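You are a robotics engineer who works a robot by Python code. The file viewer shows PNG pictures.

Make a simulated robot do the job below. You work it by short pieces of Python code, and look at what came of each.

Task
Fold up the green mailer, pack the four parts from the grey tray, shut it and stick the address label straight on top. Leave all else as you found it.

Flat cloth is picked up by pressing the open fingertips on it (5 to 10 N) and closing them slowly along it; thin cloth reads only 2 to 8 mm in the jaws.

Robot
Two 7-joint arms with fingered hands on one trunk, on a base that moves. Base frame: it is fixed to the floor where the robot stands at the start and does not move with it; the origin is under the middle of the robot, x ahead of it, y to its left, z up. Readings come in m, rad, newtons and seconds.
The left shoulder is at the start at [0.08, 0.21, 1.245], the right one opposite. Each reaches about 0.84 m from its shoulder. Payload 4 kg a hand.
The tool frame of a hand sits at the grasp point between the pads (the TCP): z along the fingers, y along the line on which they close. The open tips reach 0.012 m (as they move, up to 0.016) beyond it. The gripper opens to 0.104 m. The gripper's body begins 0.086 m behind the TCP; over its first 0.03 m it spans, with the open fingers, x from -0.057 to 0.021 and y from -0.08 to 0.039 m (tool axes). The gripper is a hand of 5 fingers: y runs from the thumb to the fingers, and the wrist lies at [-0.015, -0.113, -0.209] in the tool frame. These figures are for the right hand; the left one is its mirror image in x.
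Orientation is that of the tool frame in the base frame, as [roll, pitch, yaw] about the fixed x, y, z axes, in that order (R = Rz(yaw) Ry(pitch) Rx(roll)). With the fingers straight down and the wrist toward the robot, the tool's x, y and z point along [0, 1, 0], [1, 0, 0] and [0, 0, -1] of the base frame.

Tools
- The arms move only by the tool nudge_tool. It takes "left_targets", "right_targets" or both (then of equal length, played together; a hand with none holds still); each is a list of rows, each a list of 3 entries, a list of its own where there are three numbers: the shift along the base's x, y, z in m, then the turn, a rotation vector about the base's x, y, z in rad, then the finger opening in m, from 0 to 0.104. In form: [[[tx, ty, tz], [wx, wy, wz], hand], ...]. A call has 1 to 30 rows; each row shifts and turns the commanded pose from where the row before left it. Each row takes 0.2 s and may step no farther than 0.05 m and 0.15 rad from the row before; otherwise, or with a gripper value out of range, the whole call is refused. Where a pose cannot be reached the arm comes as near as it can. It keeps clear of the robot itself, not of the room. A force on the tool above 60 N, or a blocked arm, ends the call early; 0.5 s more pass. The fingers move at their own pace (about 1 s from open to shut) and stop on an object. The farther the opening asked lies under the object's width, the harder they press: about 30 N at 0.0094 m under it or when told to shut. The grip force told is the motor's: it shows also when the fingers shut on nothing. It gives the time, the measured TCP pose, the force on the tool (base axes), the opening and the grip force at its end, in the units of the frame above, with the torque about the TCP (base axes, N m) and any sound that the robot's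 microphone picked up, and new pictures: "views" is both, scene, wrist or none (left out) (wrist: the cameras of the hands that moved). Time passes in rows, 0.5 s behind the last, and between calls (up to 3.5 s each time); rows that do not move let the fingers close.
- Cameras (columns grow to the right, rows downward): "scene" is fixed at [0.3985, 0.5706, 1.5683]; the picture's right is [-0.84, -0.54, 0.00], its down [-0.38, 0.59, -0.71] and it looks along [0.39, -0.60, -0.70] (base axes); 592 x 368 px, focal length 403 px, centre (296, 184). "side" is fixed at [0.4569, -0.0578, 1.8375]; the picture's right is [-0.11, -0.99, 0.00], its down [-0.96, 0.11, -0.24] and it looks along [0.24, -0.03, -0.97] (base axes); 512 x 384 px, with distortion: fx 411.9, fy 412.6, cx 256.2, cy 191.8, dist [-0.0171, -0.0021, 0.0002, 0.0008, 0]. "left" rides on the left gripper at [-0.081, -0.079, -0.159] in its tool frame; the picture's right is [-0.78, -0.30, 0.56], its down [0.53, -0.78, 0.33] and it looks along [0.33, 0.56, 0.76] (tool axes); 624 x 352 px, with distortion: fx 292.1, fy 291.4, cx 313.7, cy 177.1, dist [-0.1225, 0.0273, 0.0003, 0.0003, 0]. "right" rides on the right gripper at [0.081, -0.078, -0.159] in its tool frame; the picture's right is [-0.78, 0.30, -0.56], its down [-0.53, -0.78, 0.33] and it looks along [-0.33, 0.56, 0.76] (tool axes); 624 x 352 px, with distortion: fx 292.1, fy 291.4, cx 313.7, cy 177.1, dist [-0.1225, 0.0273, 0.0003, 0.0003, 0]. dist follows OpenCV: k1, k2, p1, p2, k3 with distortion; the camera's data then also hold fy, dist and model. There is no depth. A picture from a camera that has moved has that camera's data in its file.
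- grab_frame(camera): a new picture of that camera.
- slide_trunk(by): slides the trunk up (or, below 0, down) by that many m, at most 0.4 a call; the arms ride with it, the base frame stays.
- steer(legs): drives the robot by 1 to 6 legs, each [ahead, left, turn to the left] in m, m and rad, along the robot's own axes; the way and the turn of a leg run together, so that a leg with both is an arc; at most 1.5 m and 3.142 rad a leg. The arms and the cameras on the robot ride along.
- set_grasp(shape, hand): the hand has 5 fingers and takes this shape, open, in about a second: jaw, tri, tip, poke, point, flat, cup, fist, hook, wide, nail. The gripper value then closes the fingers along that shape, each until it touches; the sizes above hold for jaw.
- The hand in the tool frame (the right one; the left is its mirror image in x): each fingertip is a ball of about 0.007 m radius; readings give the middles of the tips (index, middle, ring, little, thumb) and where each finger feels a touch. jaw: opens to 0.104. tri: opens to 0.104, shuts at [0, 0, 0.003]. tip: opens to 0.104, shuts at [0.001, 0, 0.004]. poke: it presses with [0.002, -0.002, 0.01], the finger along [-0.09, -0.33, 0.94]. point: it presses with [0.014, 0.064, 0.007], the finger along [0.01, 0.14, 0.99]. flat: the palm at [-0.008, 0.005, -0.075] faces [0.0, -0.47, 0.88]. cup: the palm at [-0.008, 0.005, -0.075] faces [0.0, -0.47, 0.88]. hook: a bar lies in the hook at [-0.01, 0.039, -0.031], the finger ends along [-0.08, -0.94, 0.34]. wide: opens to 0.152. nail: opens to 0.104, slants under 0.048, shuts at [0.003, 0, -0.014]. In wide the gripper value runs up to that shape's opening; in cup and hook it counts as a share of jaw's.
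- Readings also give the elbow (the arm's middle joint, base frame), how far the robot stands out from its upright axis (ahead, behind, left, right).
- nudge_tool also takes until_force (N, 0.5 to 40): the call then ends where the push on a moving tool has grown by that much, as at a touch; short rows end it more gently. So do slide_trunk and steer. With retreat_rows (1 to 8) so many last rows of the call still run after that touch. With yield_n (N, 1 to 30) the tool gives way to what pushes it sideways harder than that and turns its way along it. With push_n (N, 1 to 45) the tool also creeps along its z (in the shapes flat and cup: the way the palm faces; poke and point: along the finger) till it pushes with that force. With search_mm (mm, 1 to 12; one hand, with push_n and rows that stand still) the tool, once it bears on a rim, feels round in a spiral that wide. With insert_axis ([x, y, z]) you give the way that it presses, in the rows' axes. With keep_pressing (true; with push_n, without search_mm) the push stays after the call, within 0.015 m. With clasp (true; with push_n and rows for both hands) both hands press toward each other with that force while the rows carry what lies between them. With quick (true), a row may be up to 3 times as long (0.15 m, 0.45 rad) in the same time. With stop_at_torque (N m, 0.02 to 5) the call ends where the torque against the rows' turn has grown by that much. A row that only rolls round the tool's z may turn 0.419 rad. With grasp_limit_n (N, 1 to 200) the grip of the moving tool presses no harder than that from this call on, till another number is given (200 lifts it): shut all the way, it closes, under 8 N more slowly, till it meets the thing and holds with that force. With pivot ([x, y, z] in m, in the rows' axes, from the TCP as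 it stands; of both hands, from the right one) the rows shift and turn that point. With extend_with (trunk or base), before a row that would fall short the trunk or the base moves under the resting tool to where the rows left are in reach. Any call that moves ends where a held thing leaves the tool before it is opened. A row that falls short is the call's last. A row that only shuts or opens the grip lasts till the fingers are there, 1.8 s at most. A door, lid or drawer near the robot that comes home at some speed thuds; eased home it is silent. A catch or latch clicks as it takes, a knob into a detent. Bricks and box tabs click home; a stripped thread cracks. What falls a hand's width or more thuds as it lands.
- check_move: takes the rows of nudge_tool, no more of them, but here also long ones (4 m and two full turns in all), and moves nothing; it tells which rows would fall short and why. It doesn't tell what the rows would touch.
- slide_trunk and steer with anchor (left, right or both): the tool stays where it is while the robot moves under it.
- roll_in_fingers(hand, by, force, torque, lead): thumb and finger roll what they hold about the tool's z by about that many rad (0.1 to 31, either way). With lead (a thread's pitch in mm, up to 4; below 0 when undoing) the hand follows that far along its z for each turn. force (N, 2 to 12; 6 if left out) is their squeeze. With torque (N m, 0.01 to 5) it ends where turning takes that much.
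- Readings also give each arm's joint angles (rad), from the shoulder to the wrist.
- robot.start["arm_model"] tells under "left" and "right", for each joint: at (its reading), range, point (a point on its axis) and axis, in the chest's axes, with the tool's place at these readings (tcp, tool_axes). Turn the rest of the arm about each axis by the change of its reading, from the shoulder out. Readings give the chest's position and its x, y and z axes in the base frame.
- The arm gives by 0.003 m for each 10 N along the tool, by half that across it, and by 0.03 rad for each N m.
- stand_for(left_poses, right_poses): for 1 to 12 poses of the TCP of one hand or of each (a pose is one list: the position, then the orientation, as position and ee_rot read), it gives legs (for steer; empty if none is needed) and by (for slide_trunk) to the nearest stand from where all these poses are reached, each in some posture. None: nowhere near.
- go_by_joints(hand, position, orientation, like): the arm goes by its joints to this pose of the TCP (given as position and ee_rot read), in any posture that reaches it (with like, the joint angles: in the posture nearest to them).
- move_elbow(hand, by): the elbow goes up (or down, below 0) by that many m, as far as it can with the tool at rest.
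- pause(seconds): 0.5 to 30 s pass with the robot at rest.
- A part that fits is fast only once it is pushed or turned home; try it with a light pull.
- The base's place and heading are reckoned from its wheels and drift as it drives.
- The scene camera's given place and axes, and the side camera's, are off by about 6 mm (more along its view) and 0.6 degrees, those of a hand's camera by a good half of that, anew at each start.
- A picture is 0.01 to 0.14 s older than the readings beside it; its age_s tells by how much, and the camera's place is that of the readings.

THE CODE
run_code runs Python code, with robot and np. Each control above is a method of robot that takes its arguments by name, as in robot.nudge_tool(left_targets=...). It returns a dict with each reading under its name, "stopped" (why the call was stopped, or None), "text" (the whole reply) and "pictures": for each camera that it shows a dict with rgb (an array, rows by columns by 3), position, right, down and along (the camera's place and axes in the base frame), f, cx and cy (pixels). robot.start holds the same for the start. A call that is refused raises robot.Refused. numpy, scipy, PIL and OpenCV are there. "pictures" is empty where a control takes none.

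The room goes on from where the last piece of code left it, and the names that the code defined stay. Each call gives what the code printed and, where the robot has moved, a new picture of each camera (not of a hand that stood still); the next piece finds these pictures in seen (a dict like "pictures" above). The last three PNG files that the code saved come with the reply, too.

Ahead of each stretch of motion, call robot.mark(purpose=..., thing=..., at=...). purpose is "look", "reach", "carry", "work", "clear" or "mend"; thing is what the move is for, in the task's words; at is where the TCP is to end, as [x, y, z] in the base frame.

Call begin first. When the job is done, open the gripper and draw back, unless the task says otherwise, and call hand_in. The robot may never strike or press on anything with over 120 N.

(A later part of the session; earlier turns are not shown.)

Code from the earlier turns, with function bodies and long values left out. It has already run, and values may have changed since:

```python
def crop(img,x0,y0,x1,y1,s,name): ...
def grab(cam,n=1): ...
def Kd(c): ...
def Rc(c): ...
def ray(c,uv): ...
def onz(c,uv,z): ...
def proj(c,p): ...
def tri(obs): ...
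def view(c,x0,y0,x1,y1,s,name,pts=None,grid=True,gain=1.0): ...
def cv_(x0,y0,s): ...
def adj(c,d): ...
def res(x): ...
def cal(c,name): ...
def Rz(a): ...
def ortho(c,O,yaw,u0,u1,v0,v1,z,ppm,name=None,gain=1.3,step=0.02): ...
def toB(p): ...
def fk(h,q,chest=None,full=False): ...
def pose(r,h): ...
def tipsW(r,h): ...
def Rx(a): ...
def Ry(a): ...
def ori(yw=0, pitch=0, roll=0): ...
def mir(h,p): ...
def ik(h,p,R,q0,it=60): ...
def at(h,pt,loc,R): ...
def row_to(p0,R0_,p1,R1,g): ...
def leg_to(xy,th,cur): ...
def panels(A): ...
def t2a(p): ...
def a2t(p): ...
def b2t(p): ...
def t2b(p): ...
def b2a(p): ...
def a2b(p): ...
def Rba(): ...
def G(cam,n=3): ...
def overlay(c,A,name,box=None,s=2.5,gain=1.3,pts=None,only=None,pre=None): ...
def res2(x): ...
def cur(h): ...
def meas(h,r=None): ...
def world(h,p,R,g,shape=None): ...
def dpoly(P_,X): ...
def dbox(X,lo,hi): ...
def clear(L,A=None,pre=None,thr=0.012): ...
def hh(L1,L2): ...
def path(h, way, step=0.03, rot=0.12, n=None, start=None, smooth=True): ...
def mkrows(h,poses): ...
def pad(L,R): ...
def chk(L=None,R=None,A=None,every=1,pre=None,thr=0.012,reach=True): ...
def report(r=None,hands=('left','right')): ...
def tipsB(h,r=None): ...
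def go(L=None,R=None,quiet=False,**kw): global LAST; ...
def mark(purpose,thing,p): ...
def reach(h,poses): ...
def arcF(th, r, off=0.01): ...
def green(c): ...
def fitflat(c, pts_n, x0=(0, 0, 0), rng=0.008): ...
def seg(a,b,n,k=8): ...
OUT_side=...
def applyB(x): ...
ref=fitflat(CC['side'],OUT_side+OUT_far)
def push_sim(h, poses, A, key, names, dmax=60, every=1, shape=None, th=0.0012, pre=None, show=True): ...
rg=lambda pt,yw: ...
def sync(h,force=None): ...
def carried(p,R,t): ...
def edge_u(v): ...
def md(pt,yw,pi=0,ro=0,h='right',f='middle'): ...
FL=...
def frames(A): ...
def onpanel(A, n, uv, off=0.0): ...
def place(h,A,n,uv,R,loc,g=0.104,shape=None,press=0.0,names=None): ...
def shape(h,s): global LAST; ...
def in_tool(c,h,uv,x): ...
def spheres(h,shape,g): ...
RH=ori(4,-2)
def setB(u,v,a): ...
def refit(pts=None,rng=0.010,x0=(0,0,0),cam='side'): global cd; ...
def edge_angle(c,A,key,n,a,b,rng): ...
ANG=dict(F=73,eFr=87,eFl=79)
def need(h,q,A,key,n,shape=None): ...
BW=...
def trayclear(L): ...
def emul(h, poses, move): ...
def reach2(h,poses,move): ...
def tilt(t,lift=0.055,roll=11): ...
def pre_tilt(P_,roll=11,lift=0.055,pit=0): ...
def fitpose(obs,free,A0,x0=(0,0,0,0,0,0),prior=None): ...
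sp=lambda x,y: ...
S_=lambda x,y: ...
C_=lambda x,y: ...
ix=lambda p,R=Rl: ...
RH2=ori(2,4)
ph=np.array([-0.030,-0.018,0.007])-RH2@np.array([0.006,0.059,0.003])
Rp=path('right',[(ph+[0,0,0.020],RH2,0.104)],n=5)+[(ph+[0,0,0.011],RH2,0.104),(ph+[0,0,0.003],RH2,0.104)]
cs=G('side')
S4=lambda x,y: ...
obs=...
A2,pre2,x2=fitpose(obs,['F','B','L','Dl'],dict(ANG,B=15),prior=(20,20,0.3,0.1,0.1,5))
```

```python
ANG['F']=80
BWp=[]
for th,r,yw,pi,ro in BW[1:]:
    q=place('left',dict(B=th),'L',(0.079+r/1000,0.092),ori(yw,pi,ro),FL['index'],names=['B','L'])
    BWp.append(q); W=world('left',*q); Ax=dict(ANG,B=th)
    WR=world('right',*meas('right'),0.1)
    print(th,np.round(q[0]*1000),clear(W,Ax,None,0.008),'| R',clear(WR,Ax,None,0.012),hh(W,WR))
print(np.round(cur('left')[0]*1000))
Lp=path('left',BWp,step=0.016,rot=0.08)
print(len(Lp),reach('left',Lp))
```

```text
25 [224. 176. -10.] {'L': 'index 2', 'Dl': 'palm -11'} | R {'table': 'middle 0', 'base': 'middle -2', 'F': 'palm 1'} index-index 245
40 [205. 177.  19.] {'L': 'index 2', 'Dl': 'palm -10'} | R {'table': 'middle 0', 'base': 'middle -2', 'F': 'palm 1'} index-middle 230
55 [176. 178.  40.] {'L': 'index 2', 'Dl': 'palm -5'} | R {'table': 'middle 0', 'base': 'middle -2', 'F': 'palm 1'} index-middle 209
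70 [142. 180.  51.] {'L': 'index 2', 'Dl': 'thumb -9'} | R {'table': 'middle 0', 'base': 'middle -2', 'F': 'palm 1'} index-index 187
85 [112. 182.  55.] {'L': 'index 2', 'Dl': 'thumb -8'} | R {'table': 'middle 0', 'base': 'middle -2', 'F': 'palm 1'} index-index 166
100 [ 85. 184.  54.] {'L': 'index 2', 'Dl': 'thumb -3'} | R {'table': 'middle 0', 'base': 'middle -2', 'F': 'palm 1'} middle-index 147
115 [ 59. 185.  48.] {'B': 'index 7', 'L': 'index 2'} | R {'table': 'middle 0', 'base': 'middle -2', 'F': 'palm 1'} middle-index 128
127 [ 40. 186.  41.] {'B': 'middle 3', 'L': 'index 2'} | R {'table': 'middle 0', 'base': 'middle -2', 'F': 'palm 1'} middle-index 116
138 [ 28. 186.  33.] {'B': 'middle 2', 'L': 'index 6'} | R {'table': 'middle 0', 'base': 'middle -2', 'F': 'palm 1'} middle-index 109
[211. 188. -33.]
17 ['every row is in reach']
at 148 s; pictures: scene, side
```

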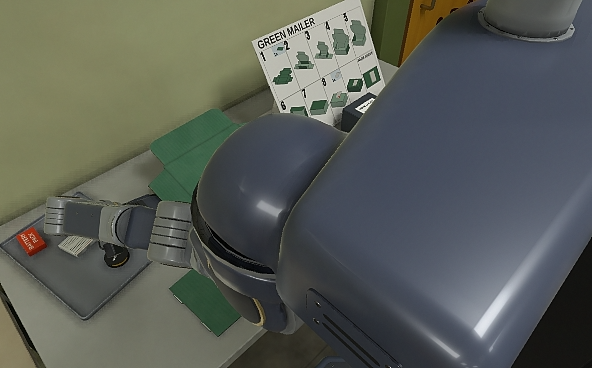

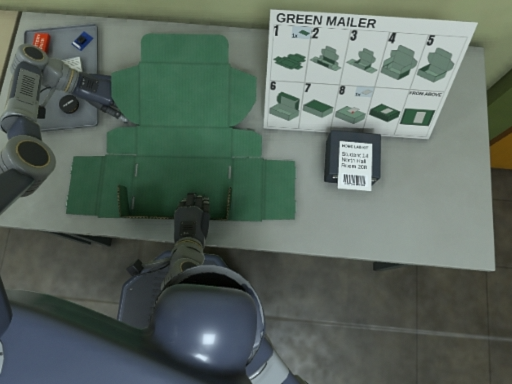

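```python
Lp=path('left',BWp[:-1],step=0.016,rot=0.08)
mark('work','green mailer: fold the back wall',BWp[-1][0])
go(L=Lp)
cs=G('side'); overlay(cs,dict(ANG,B=127),'s.png',(40,60,300,270),4)
cl=G('left'); overlay(cl,dict(ANG,B=127),'l.png',None,2)
cr=G('right'); overlay(cr,dict(ANG,B=127),'r.png',None,2)
```

```text
t 151.7 stopped None {'left_touch': [[-0.0133, 0.0967, -0.0197], None, None, None, None], 'right_touch': [None, [-0.0096, 0.0632, 0.0112], None, None, None]}
  left p [ 39.2 185.2  43.5] err [-0.6 -0.9  2.5] 0.3deg F [ 0.8 -0.3  2.5] gap 0.0 grip 0.0 elbow z 0.19
  right p [-89.7 -25.8   2.5] err [3.1 0.1 5.2] 0.8deg F [ 3.4 -3.8 27.8] gap 0.1022 grip 0.1 elbow z 0.22
at 152 s; pictures: scene, left, side, s.png, l.png, r.png
```

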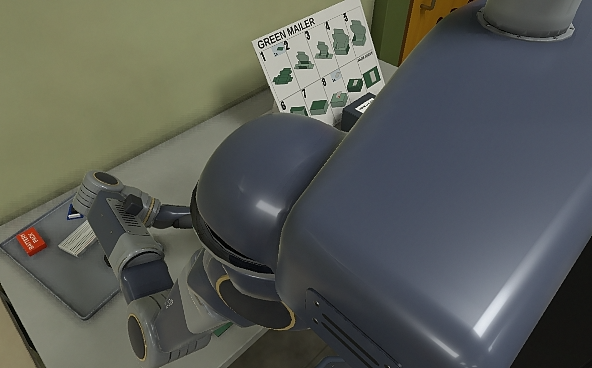

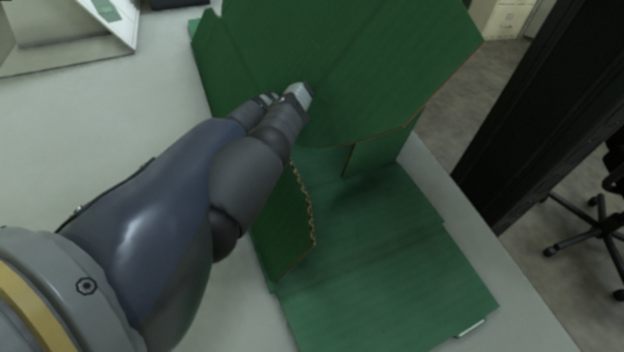

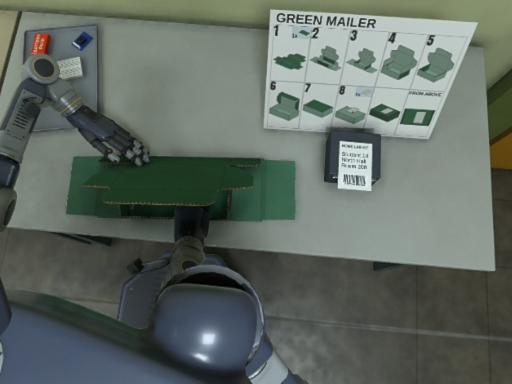

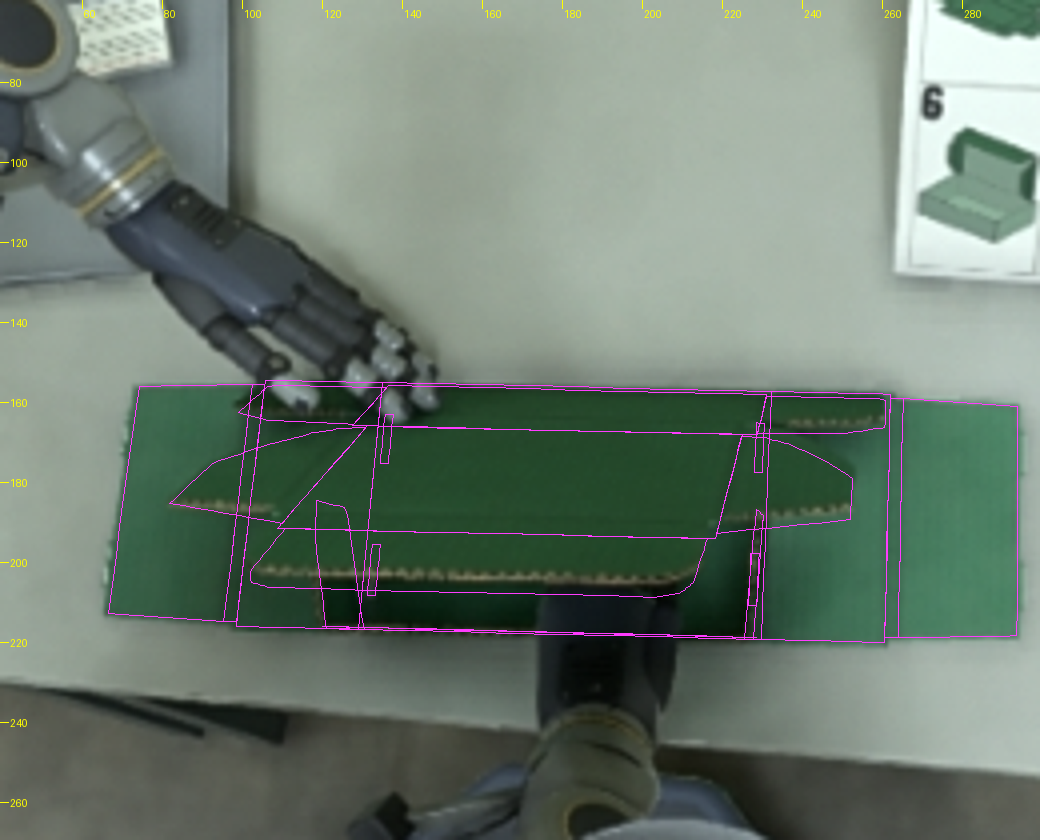

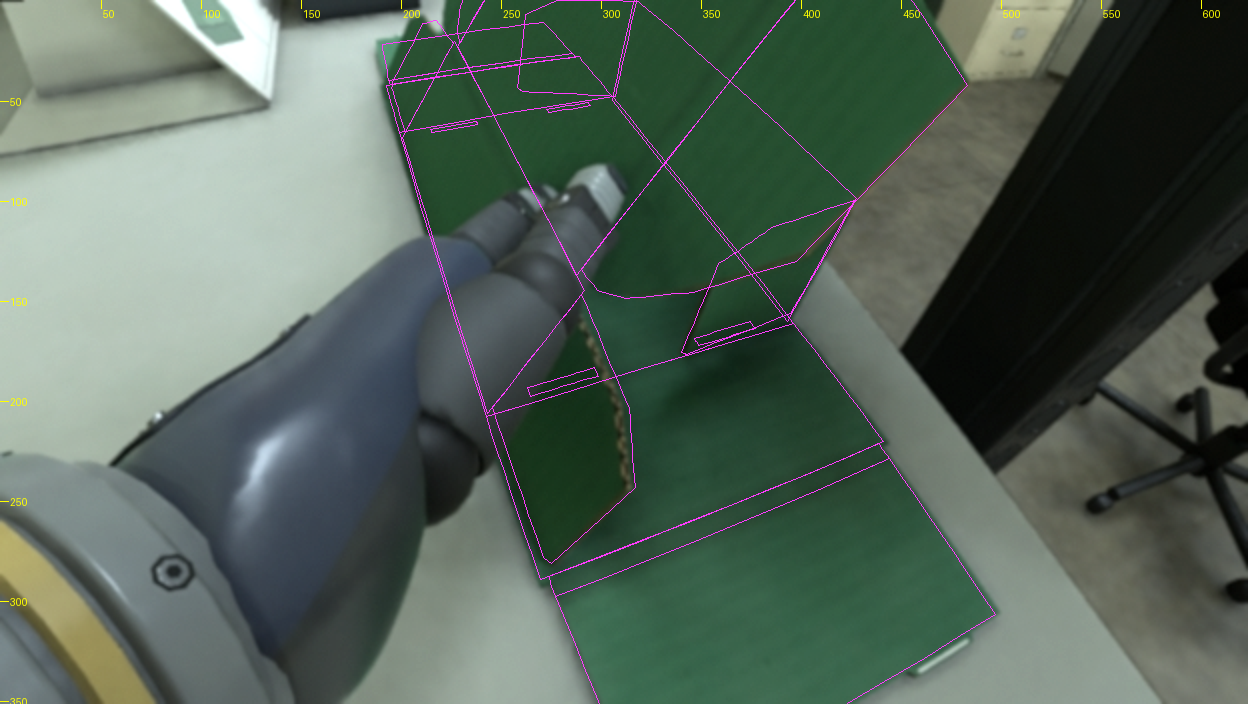

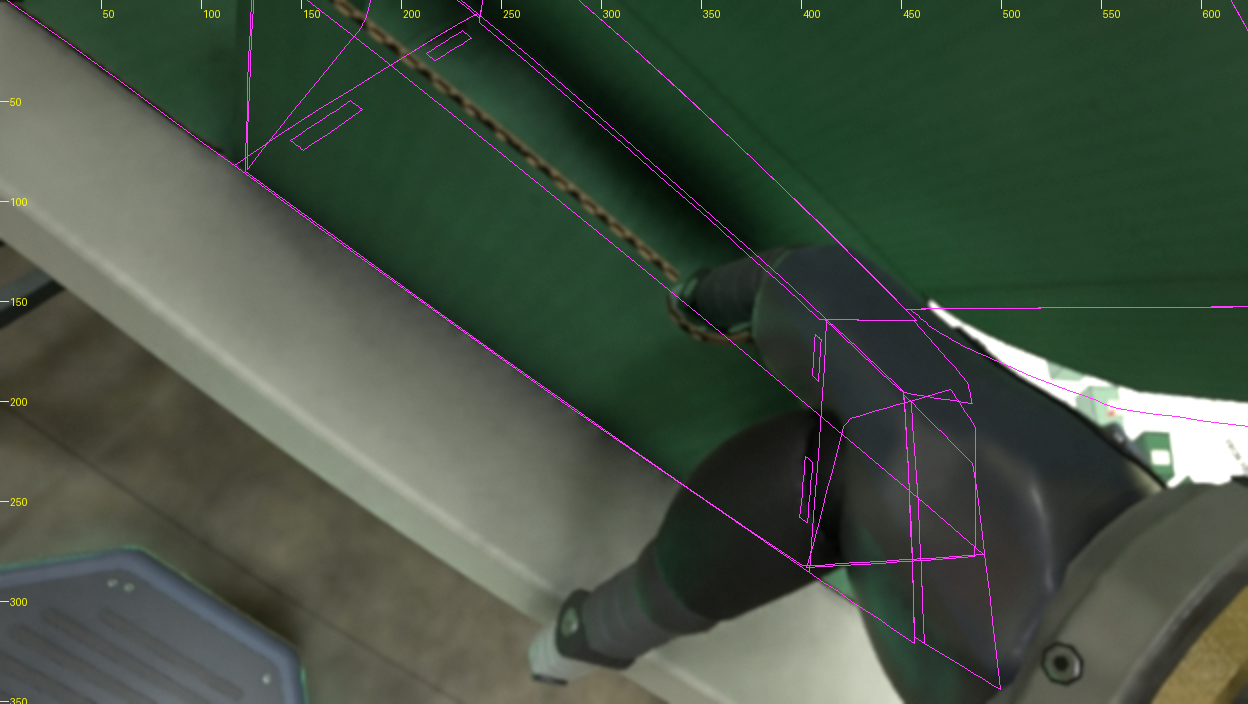

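```python
q138=BWp[-1]
q146=place('left',dict(B=146),'L',(0.079+0.080,0.092),ori(-95,2,-40),FL['index'],names=['B','L'])
WR=world('right',*meas('right'),0.1)
for th,q in((138,q138),(146,q146)):
    W=world('left',*q); print(np.round(q[0]*1000),clear(W,dict(ANG,B=th),None,0.008),'| R',clear(WR,dict(ANG,B=th),None,0.012))
Lp=path('left',[q138,q146],step=0.006,rot=0.05)
print(len(Lp))
go(L=Lp,until_force=5)
cs=G('side'); overlay(cs,dict(ANG,B=140),'s.png',(40,60,300,270),4)
cl=G('left'); overlay(cl,dict(ANG,B=140),'l.png',None,2)
```

```text
[ 28. 186.  33.] {'B': 'middle 2', 'L': 'index 6'} | R {'table': 'thumb -3', 'base': 'middle -1', 'F': 'palm 2'}
[ 23. 186.  27.] {'B': 'middle 2'} | R {'table': 'thumb -3', 'base': 'middle -1', 'F': 'palm 2', 'L': 'palm -1', 'T': 'wrist -14'}
4
t 153.1 stopped None {'left_touch': [[-0.0114, 0.095, -0.018], [0.0101, 0.109, -0.0173], None, None, None], 'right_touch': [None, [-0.011, 0.0612, 0.0114], None, None, None]}
  left p [ 22.6 185.   31.1] err [-0.8 -1.2  4.4] 0.8deg F [ 3.5 -1.3  4.1] gap 0.0961 grip 0.0 elbow z 0.19
  right p [-89.4 -24.8   2.9] err [3.4 1.  5.6] 0.8deg F [ 3.6 -2.  27. ] gap 0.1022 grip 0.0 elbow z 0.22
at 153 s; pictures: scene, left, side, s.png, l.png
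```

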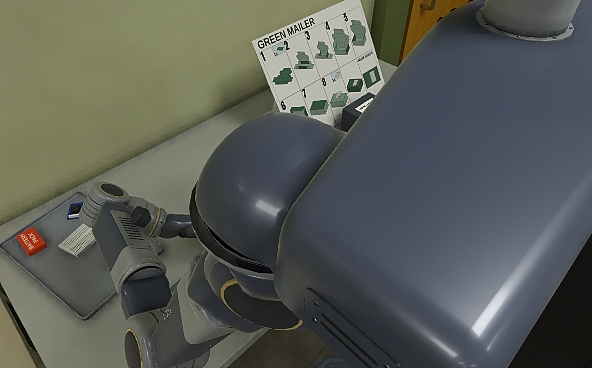

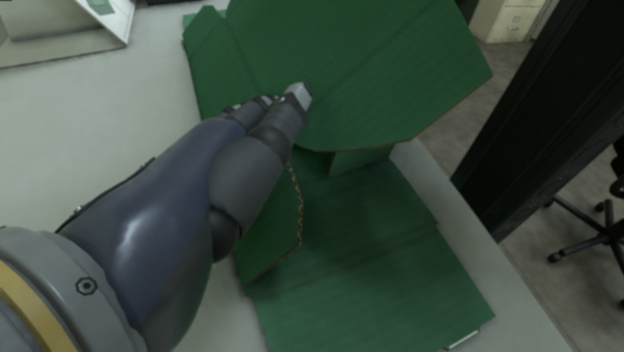

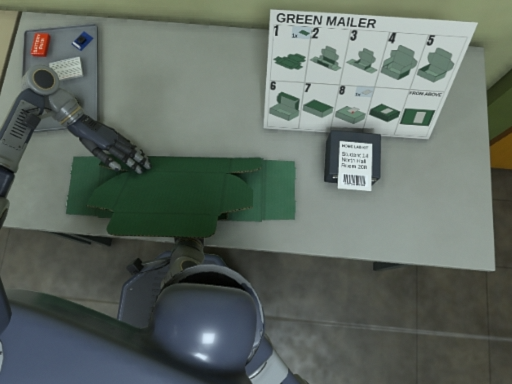

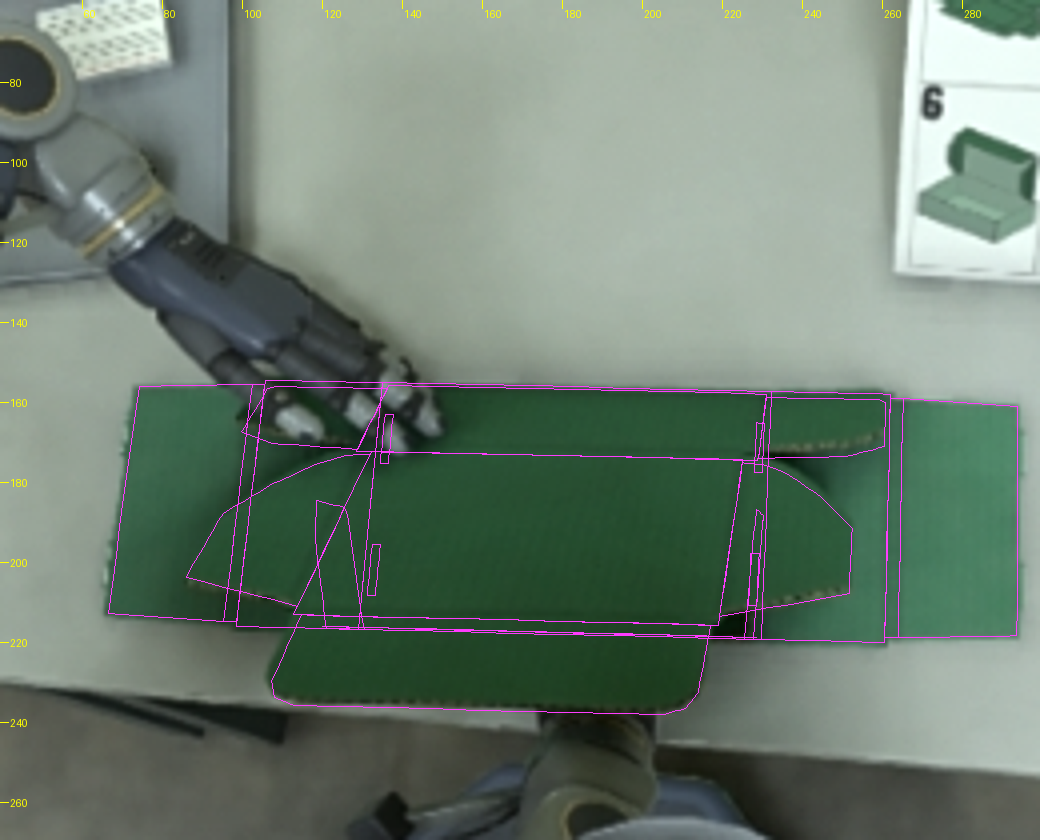

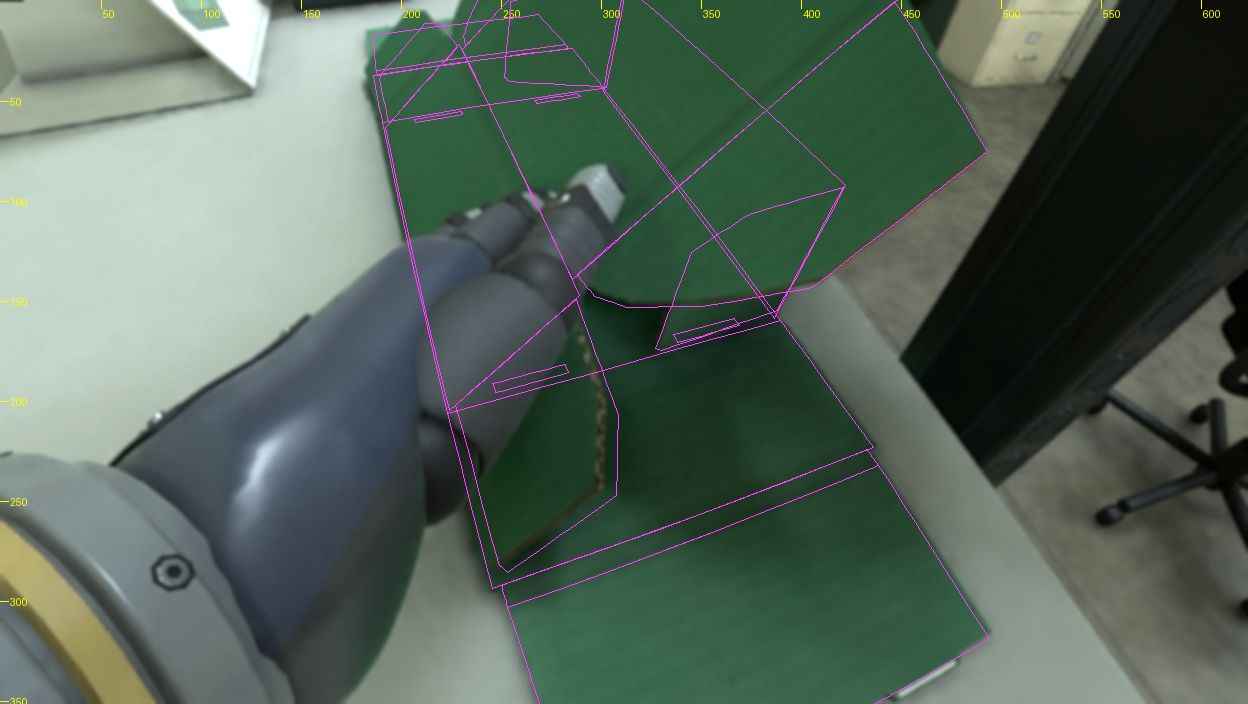

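```python
mdl=lambda p,yw,pi,ro=0:md(np.array(p)/1000,yw,pi,ro,h='left')
q85=BWp[4]; q70=BWp[3]
w1=mdl((138,160,45),-100,-8,-10)
back=path('left',[BWp[6],BWp[5],BWp[4],q70,w1],step=0.03,rot=0.12)
A=dict(ANG,B=76)
for q in back: 
    W=world('left',*q); print(np.round(q[0]*1000),clear(W,A,None,0.008),trayclear(W))
print(reach('left',back))
way=[mdl((105,160,42),-95,-12,-5),mdl((72,152,40),-85,-18,0),mdl((48,132,38),-72,-22,0),mdl((38,106,38),-58,-25,0),mdl((46,82,38),-48,-25,0),mdl((56,72,38),-44,-25,0)]
sw=path('left',way,step=0.018,rot=0.1,start=back[-1])
A_=push_sim('left',sw,dict(A,eBl=0),'eBl',['eBl'])
print(reach('left',back+sw))
print(hh(world('left',*sw[-1]),world('right',*meas('right'),0.1)))
```

```text
[ 49. 185.  41.] {'B': 'ring -8', 'L': 'ring 3', 'eBl': 'ring -4', 'Dl': 'palm -9'} (71, 88)
[ 75. 184.  50.] {'B': 'middle 0', 'L': 'middle -8', 'Dl': 'palm -11'} (86, 96)
[100. 183.  54.] {'B': 'middle -2', 'L': 'middle -4', 'Dl': 'index -9'} (98, 104)
[121. 182.  53.] {'L': 'index -5', 'Dl': 'thumb -10'} (105, 108)
[137. 188.  51.] {'L': 'index 8', 'Dl': 'thumb -9'} (106, 108)
[142. 209.  49.] {'Dl': 'thumb -2'} (101, 109)
[143. 238.  46.] {} (83, 102)
[143. 268.  43.] {} (61, 85)
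['every row is in reach']
0 eBl 0.0 {'index': 3} {}
1 eBl 10.0 {'index': 0} {}
2 eBl 24.0 {'index': 0} {}
3 eBl 37.0 {'index': 0} {}
4 eBl 49.0 {'index': 0, 'middle': 10} {}
5 eBl 60.0 {'index': 0, 'middle': 6} {}
6 eBl 71.0 {'index': 0, 'middle': 4} {}
7 eBl 80.0 {'index': 0, 'middle': 1} {}
8 eBl 89.0 {'index': 0, 'middle': 0} {}
9 eBl 100.0 {'index': 2, 'middle': 0, 'ring': 10} {'eFl': 'thumb 3'}
10 eBl 110.0 {'index': 4, 'middle': 0, 'ring': 9} {}
11 eBl 120.0 {'index': 7, 'middle': 0, 'ring': 7} {}
12 eBl 131.0 {'index': 10, 'middle': 0, 'ring': 5} {}
13 eBl 143.0 {'middle': 0, 'ring': 2} {}
14 eBl 156.0 {'middle': 0, 'ring': 0, 'little': 10} {}
['every row is in reach']
thumb-index 66
at 153 s; pictures: scene, side
```

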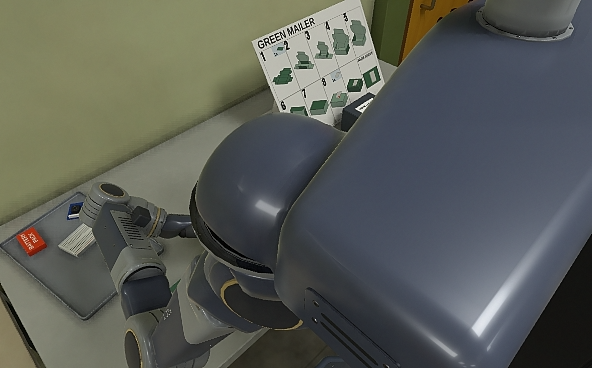

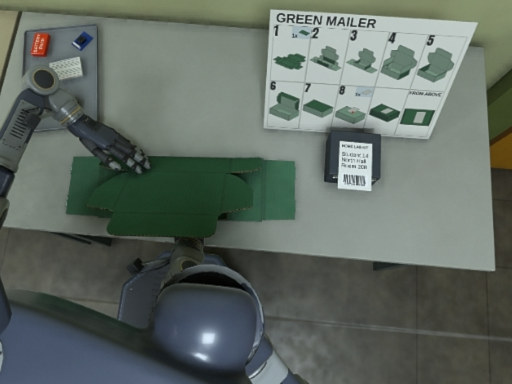

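```python
mark('reach','green mailer: left back ear',back[-1][0])
go(L=back)
cs=G('side')
print(edge_angle(cs,dict(ANG),'B','T',(377,-85),(377,85),np.arange(55,100,1.)))
overlay(cs,dict(ANG,B=76),'s.png',(40,20,300,250),4)
cl=G('left'); overlay(cl,dict(ANG,B=76),'l.png',None,2)
cr=G('right'); overlay(cr,dict(ANG,B=76),'r.png',None,2)
```

```text
t 155.2 stopped None {'left_touch': [[-0.0129, 0.0986, -0.0221], None, None, None, None], 'right_touch': [None, [-0.01, 0.0618, 0.0109], None, None, None]}
  left p [142.7 268.   46.9] err [-0.2  0.4  3.9] 0.4deg F [0.6 0.8 2.2] gap 0.0961 grip 0.0 elbow z 0.22
  right p [-88.4 -25.9   3.6] err [ 4.4 -0.1  6.3] 0.9deg F [ 4.1 -2.6 28. ] gap 0.1022 grip 0.0 elbow z 0.22
(77.0, 0.003)
at 155 s; pictures: scene, left, side, s.png, l.png, r.png
```

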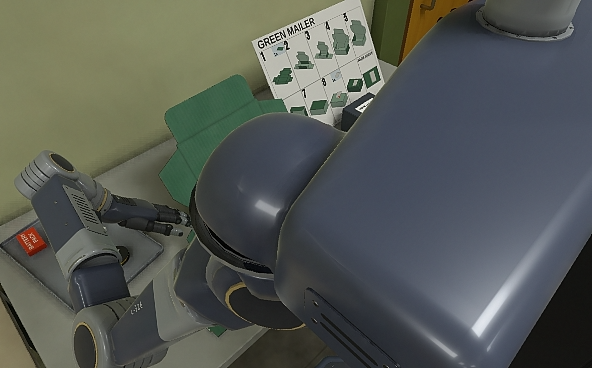

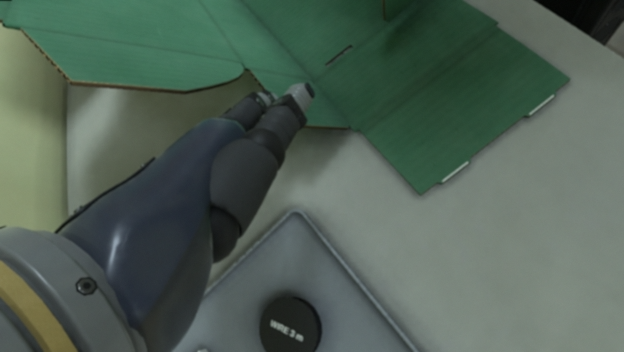

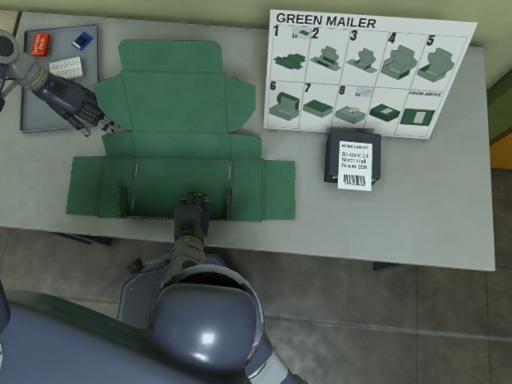

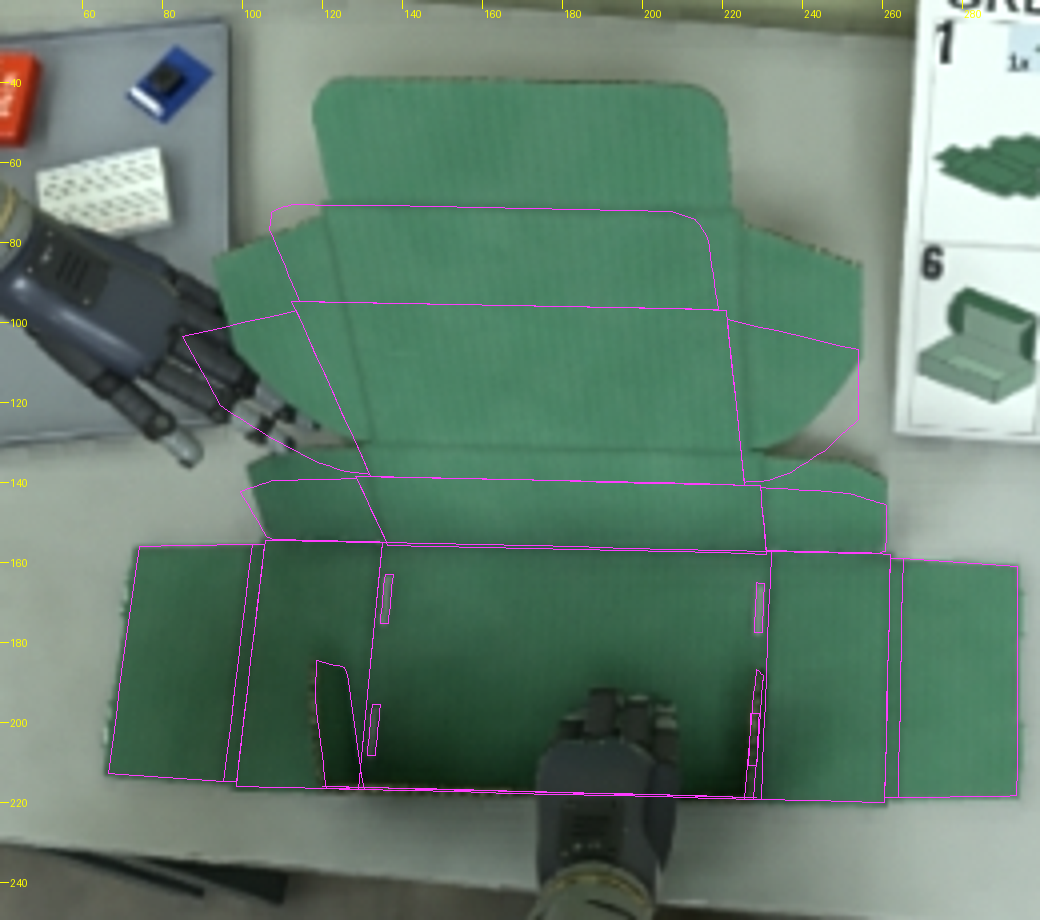

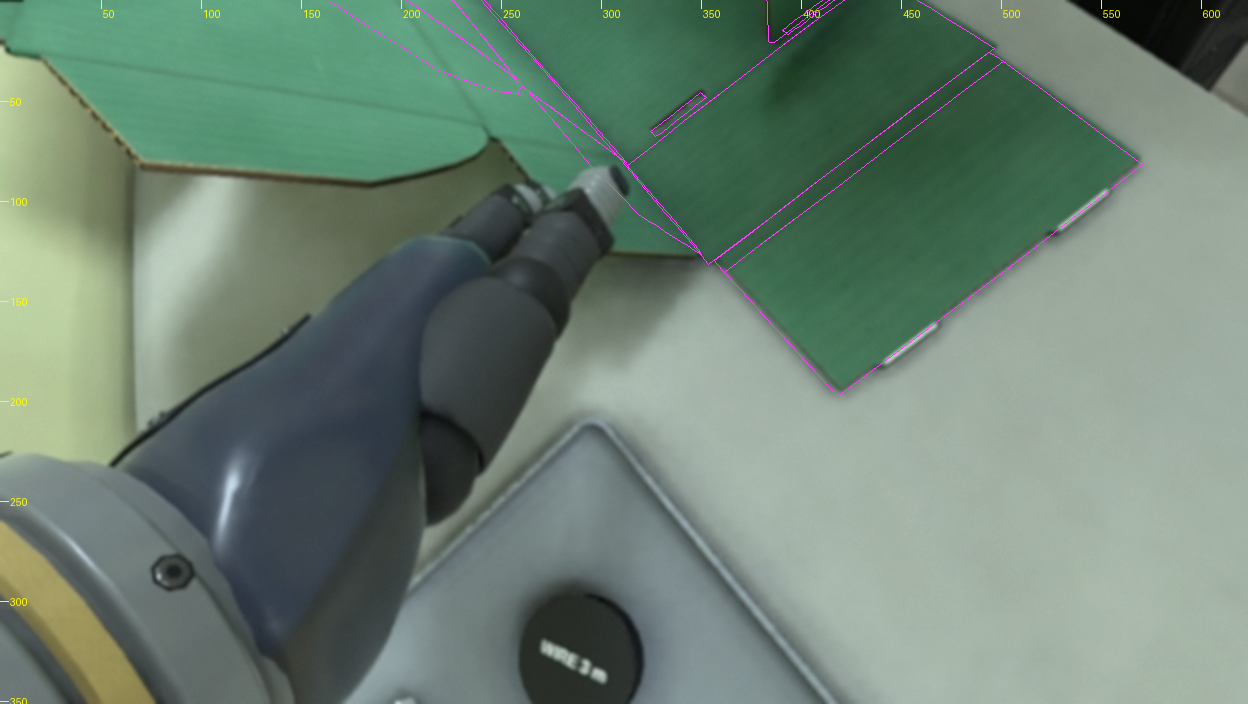

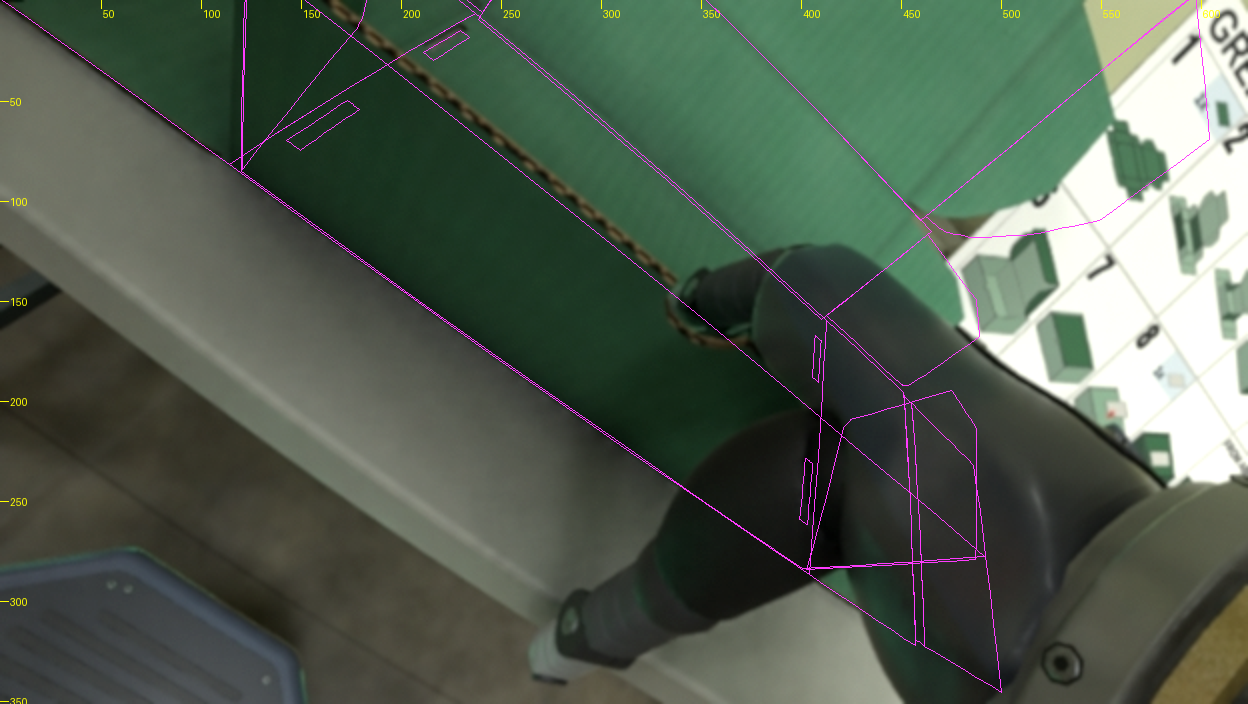

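```python
S4=lambda x,y:np.array([40+x/4-.5,20+y/4-.5]); L2=lambda x,y:np.array([x/2-.5,y/2-.5])
obs=[(cs,'L',(308,111),S4(324,203)),(cs,'L',(308,-111),S4(740,212)),(cs,'L',(154,111),S4(370,443)),(cs,'L',(154,-111),S4(750,451)),(cs,'Dl',(279,178),S4(214,260)),(cs,'Dr',(279,-178),S4(862,265)),
(cs,'eBl',(136,195),S4(247,466)),(cs,'eBr',(136,-195),S4(886,476)),(cl,'Dl',(279,178),L2(140,163)),(cl,'Dl',(220,178),L2(372,185)),(cl,'L',(308,111),L2(40,57)),(cl,'L',(154,111),L2(487,137))]
A2,pre2,x2=fitpose(obs,['B','L','Dl','eBl','Dr','eBr'],dict(ANG,B=55),prior=(.3,.3,0.3,0.1,0.1,.1))
overlay(cs,A2,'s.png',(70,95,150,165),12,gain=1.6)
view(cl,200,40,380,150,6,'l.png',gain=1.3)
cc=G('scene'); view(cc,140,185,215,255,13,'c.png',gain=1.8)
T=tipsB('left'); print(np.round(T*1000))
M=frames(A2)['eBl']; print(np.round((T-M[:3,3])@M[:3,:3]*1000))
```

```text
pose [-0.  0. -0.  0.  0. -0.] {'B': np.float64(54.0), 'L': np.float64(3.4), 'Dl': np.float64(9.3), 'eBl': np.float64(1.5), 'Dr': np.float64(-0.4), 'eBr': np.float64(-2.6)} rms 2.09
[[120. 171.  61.]
 [137. 160.  49.]
 [162. 163.  51.]
 [188. 184.  60.]
 [101. 211.  91.]]
[[153. 171.   1.]
 [154. 159. -20.]
 [170. 162. -39.]
 [192. 183. -55.]
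 [167. 212.  33.]]
at 155 s; pictures: s.png, l.png, c.png
```

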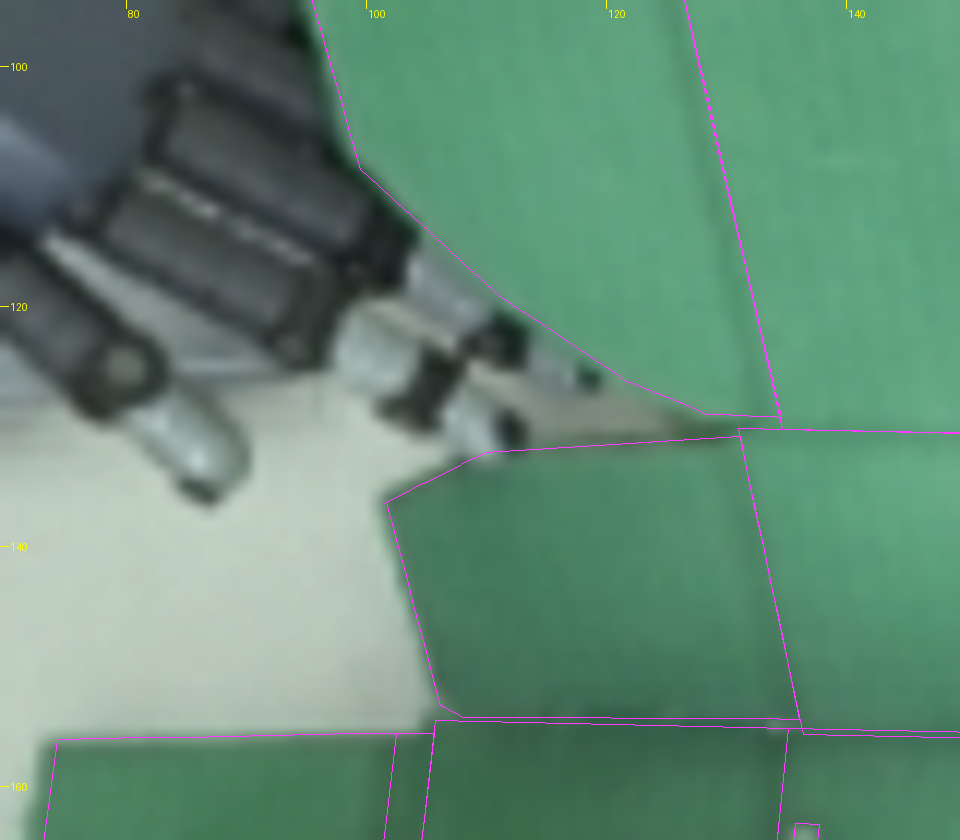

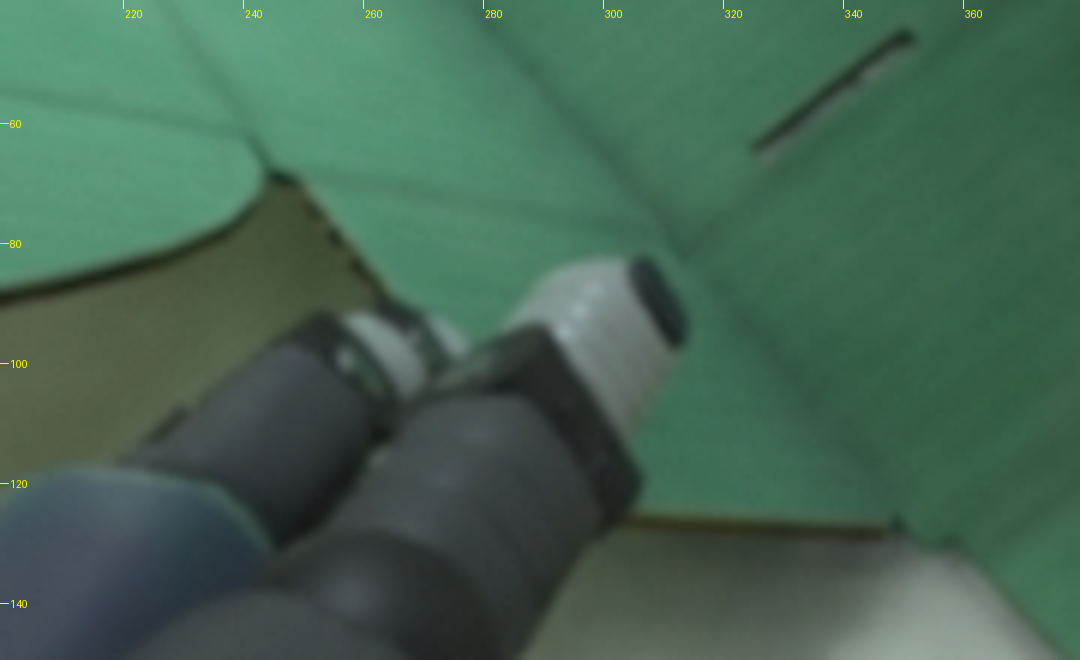

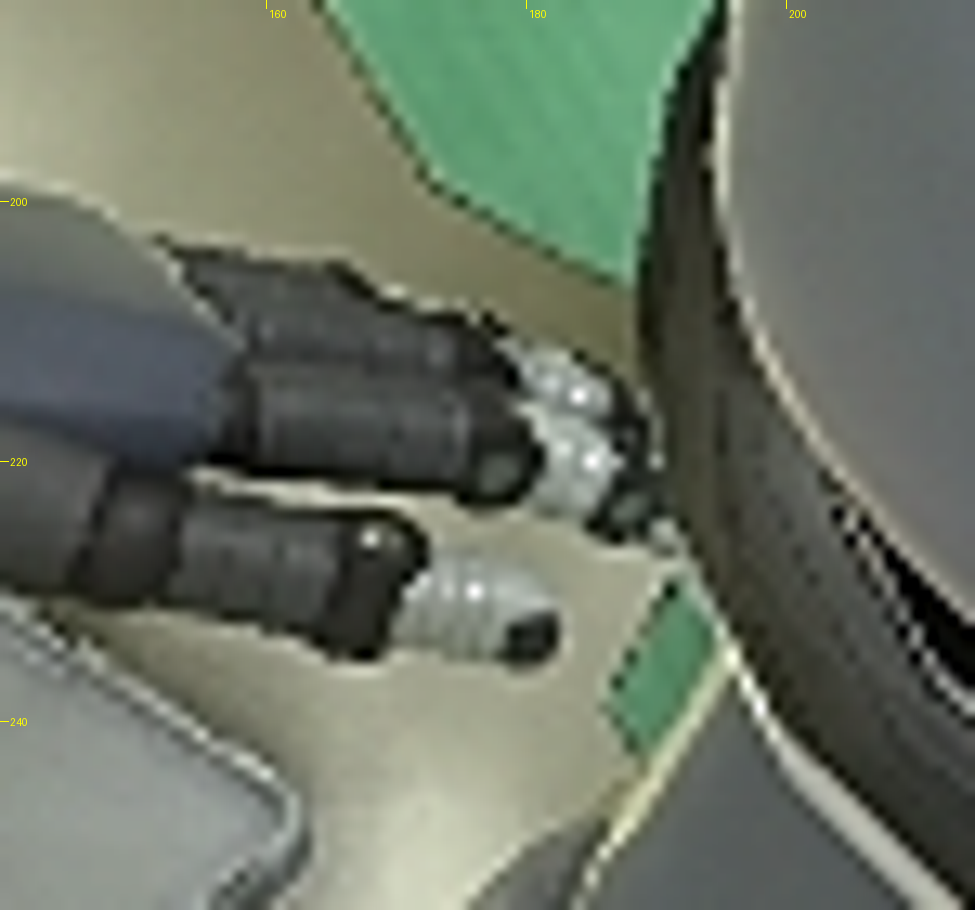

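```python
ANG.update(B=62,Dl=9,L=2)
pc,Rc0=cur('left')
EW=[(0,62,-100,-8,-10,'index'),(22,65,-96,-12,-5,'index'),(45,66,-88,-16,0,'index'),(68,65,-78,-20,0,'middle'),(90,62,-68,-22,0,'middle'),(112,59,-58,-24,0,'middle'),(134,57,-50,-26,0,'middle'),(155,55,-44,-28,0,'middle')]
way=[]
for e,b,yw,pi,ro,f in EW:
    q=place('left',dict(B=b,eBl=e),'eBl',(0.079+0.036,0.120+0.047),ori(yw,pi,ro),FL[f]); way.append(q)
    W=world('left',*q); print(e,np.round(q[0]*1000),np.round((q[0]+q[1]@mir('left',FL['middle']))*1000),clear(W,dict(ANG,B=b,eBl=e),None,0.008))
pre_=[(pc+[0.016,0.002,0.003],Rc0),(way[0][0]+[0.014,0,0.002],way[0][1])]
sw=path('left',pre_+way[1:],step=0.016,rot=0.1)
for b in (54,70):
    print('B',b); push_sim('left',sw,dict(ANG,B=b,eBl=0),'eBl',['eBl'],every=2)
print(len(sw),reach('left',sw))
```

```text
0 [133. 262.  12.] [128. 154.  14.] {'eBl': 'index 2'}
22 [106. 263.  31.] [107. 156.  27.] {'eBl': 'index 2'}
45 [ 77. 257.  47.] [ 91. 151.  36.] {'eBl': 'index 2'}
68 [ 27. 252.  65.] [ 60. 151.  47.] {'eBl': 'index 2'}
90 [  5. 224.  74.] [ 54. 130.  52.] {'eBl': 'index 2'}
112 [ -7. 194.  79.] [ 57. 112.  54.] {'eBl': 'middle 2'}
134 [-10. 167.  80.] [64. 95. 51.] {'eBl': 'middle 2'}
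155 [ -5. 145.  78.] [76. 82. 45.] {'eBl': 'middle 2'}
B 54
0 eBl 0.0 {'index': 2} {}
2 eBl 0.0 {'index': 1} {}
4 eBl 18.0 {'index': 0} {}
6 eBl 39.0 {'index': 0, 'middle': 11} {}
8 eBl 56.0 {'index': 0, 'middle': 6} {}
10 eBl 68.0 {'index': 0, 'middle': 5} {}
12 eBl 83.0 {'index': 0, 'middle': 2} {}
14 eBl 101.0 {'index': 1, 'middle': 0} {}
16 eBl 125.0 {'index': 7, 'middle': 0, 'ring': 10} {}
18 eBl 153.0 {'middle': 0, 'ring': 4} {}
B 70
0 eBl 0.0 {} {}
2 eBl 0.0 {'thumb': 10} {}
4 eBl 4.0 {'index': 0} {}
6 eBl 28.0 {'index': 0} {}
8 eBl 50.0 {'index': 0, 'middle': 10} {}
10 eBl 65.0 {'index': 0, 'middle': 6} {}
12 eBl 82.0 {'index': 0, 'middle': 3} {}
14 eBl 104.0 {'index': 2, 'middle': 0, 'ring': 11} {}
16 eBl 134.0 {'index': 11, 'middle': 0, 'ring': 5} {}
18 eBl 172.0 {'middle': 5, 'ring': 0, 'little': 4} {'B': 'ring 1', 'Dl': 'little 2'}
19 ['every row is in reach']
at 155 s; pictures: scene, side
```

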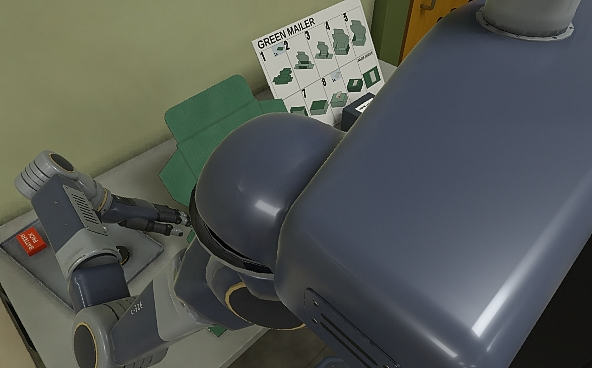

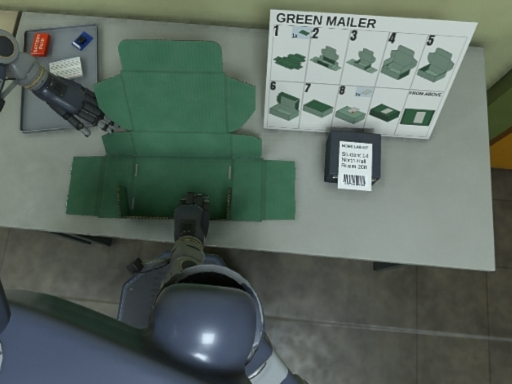

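```python
way=[]
for (e,b,yw,pi,ro,f),r in zip(EW,[48,44,39,36,36,36,36,36]):
    way.append(place('left',dict(B=b,eBl=e),'eBl',(0.079+r/1000,0.120+0.047),ori(yw,pi,ro),FL[f]))
pre_=[(pc+[0.016,0.002,0.003],Rc0),(way[0][0]+[0.010,0,0.003],way[0][1])]
sw=path('left',pre_+way[1:],step=0.018,rot=0.11)
print(min(trayclear(world('left',*q))[0] for q in sw),[clear(world('left',*q),None,None,0.012) for q in sw[:6]])
mark('work','green mailer: fold the left back ear in',sw[-1][0])
go(L=sw)
cs=G('side'); overlay(cs,dict(ANG,B=55,eBl=155),'s.png',(60,60,240,230),5.5,gain=1.5)
cl=G('left'); overlay(cl,dict(ANG,B=55,eBl=155),'l.png',None,2)
cr=G('right'); overlay(cr,dict(ANG,B=55,eBl=155),'r.png',None,2)
```

```text
55 [{}, {}, {}, {}, {}, {}]
t 158.9 stopped None {'left_touch': [[-0.0105, 0.0908, -0.0337], [0.0103, 0.1013, -0.0163], [0.0304, 0.1051, -0.0223], None, None], 'right_touch': [[0.0072, 0.0579, 0.0089], [-0.0111, 0.0657, 0.01], None, None, None]}
  left p [ -4.8 148.4  82.4] err [0.5 3.4 4.8] 2.7deg F [ 0.5 12.4  6.1] gap 0.0002 grip 0.1 elbow z 0.15
  right p [-90.8 -28.5   1.8] err [ 2.  -2.6  4.5] 1.4deg F [-0.1 -9.2 25. ] gap 0.1022 grip 0.1 elbow z 0.22
at 159 s; pictures: scene, right, left, side, s.png, l.png, r.png
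```

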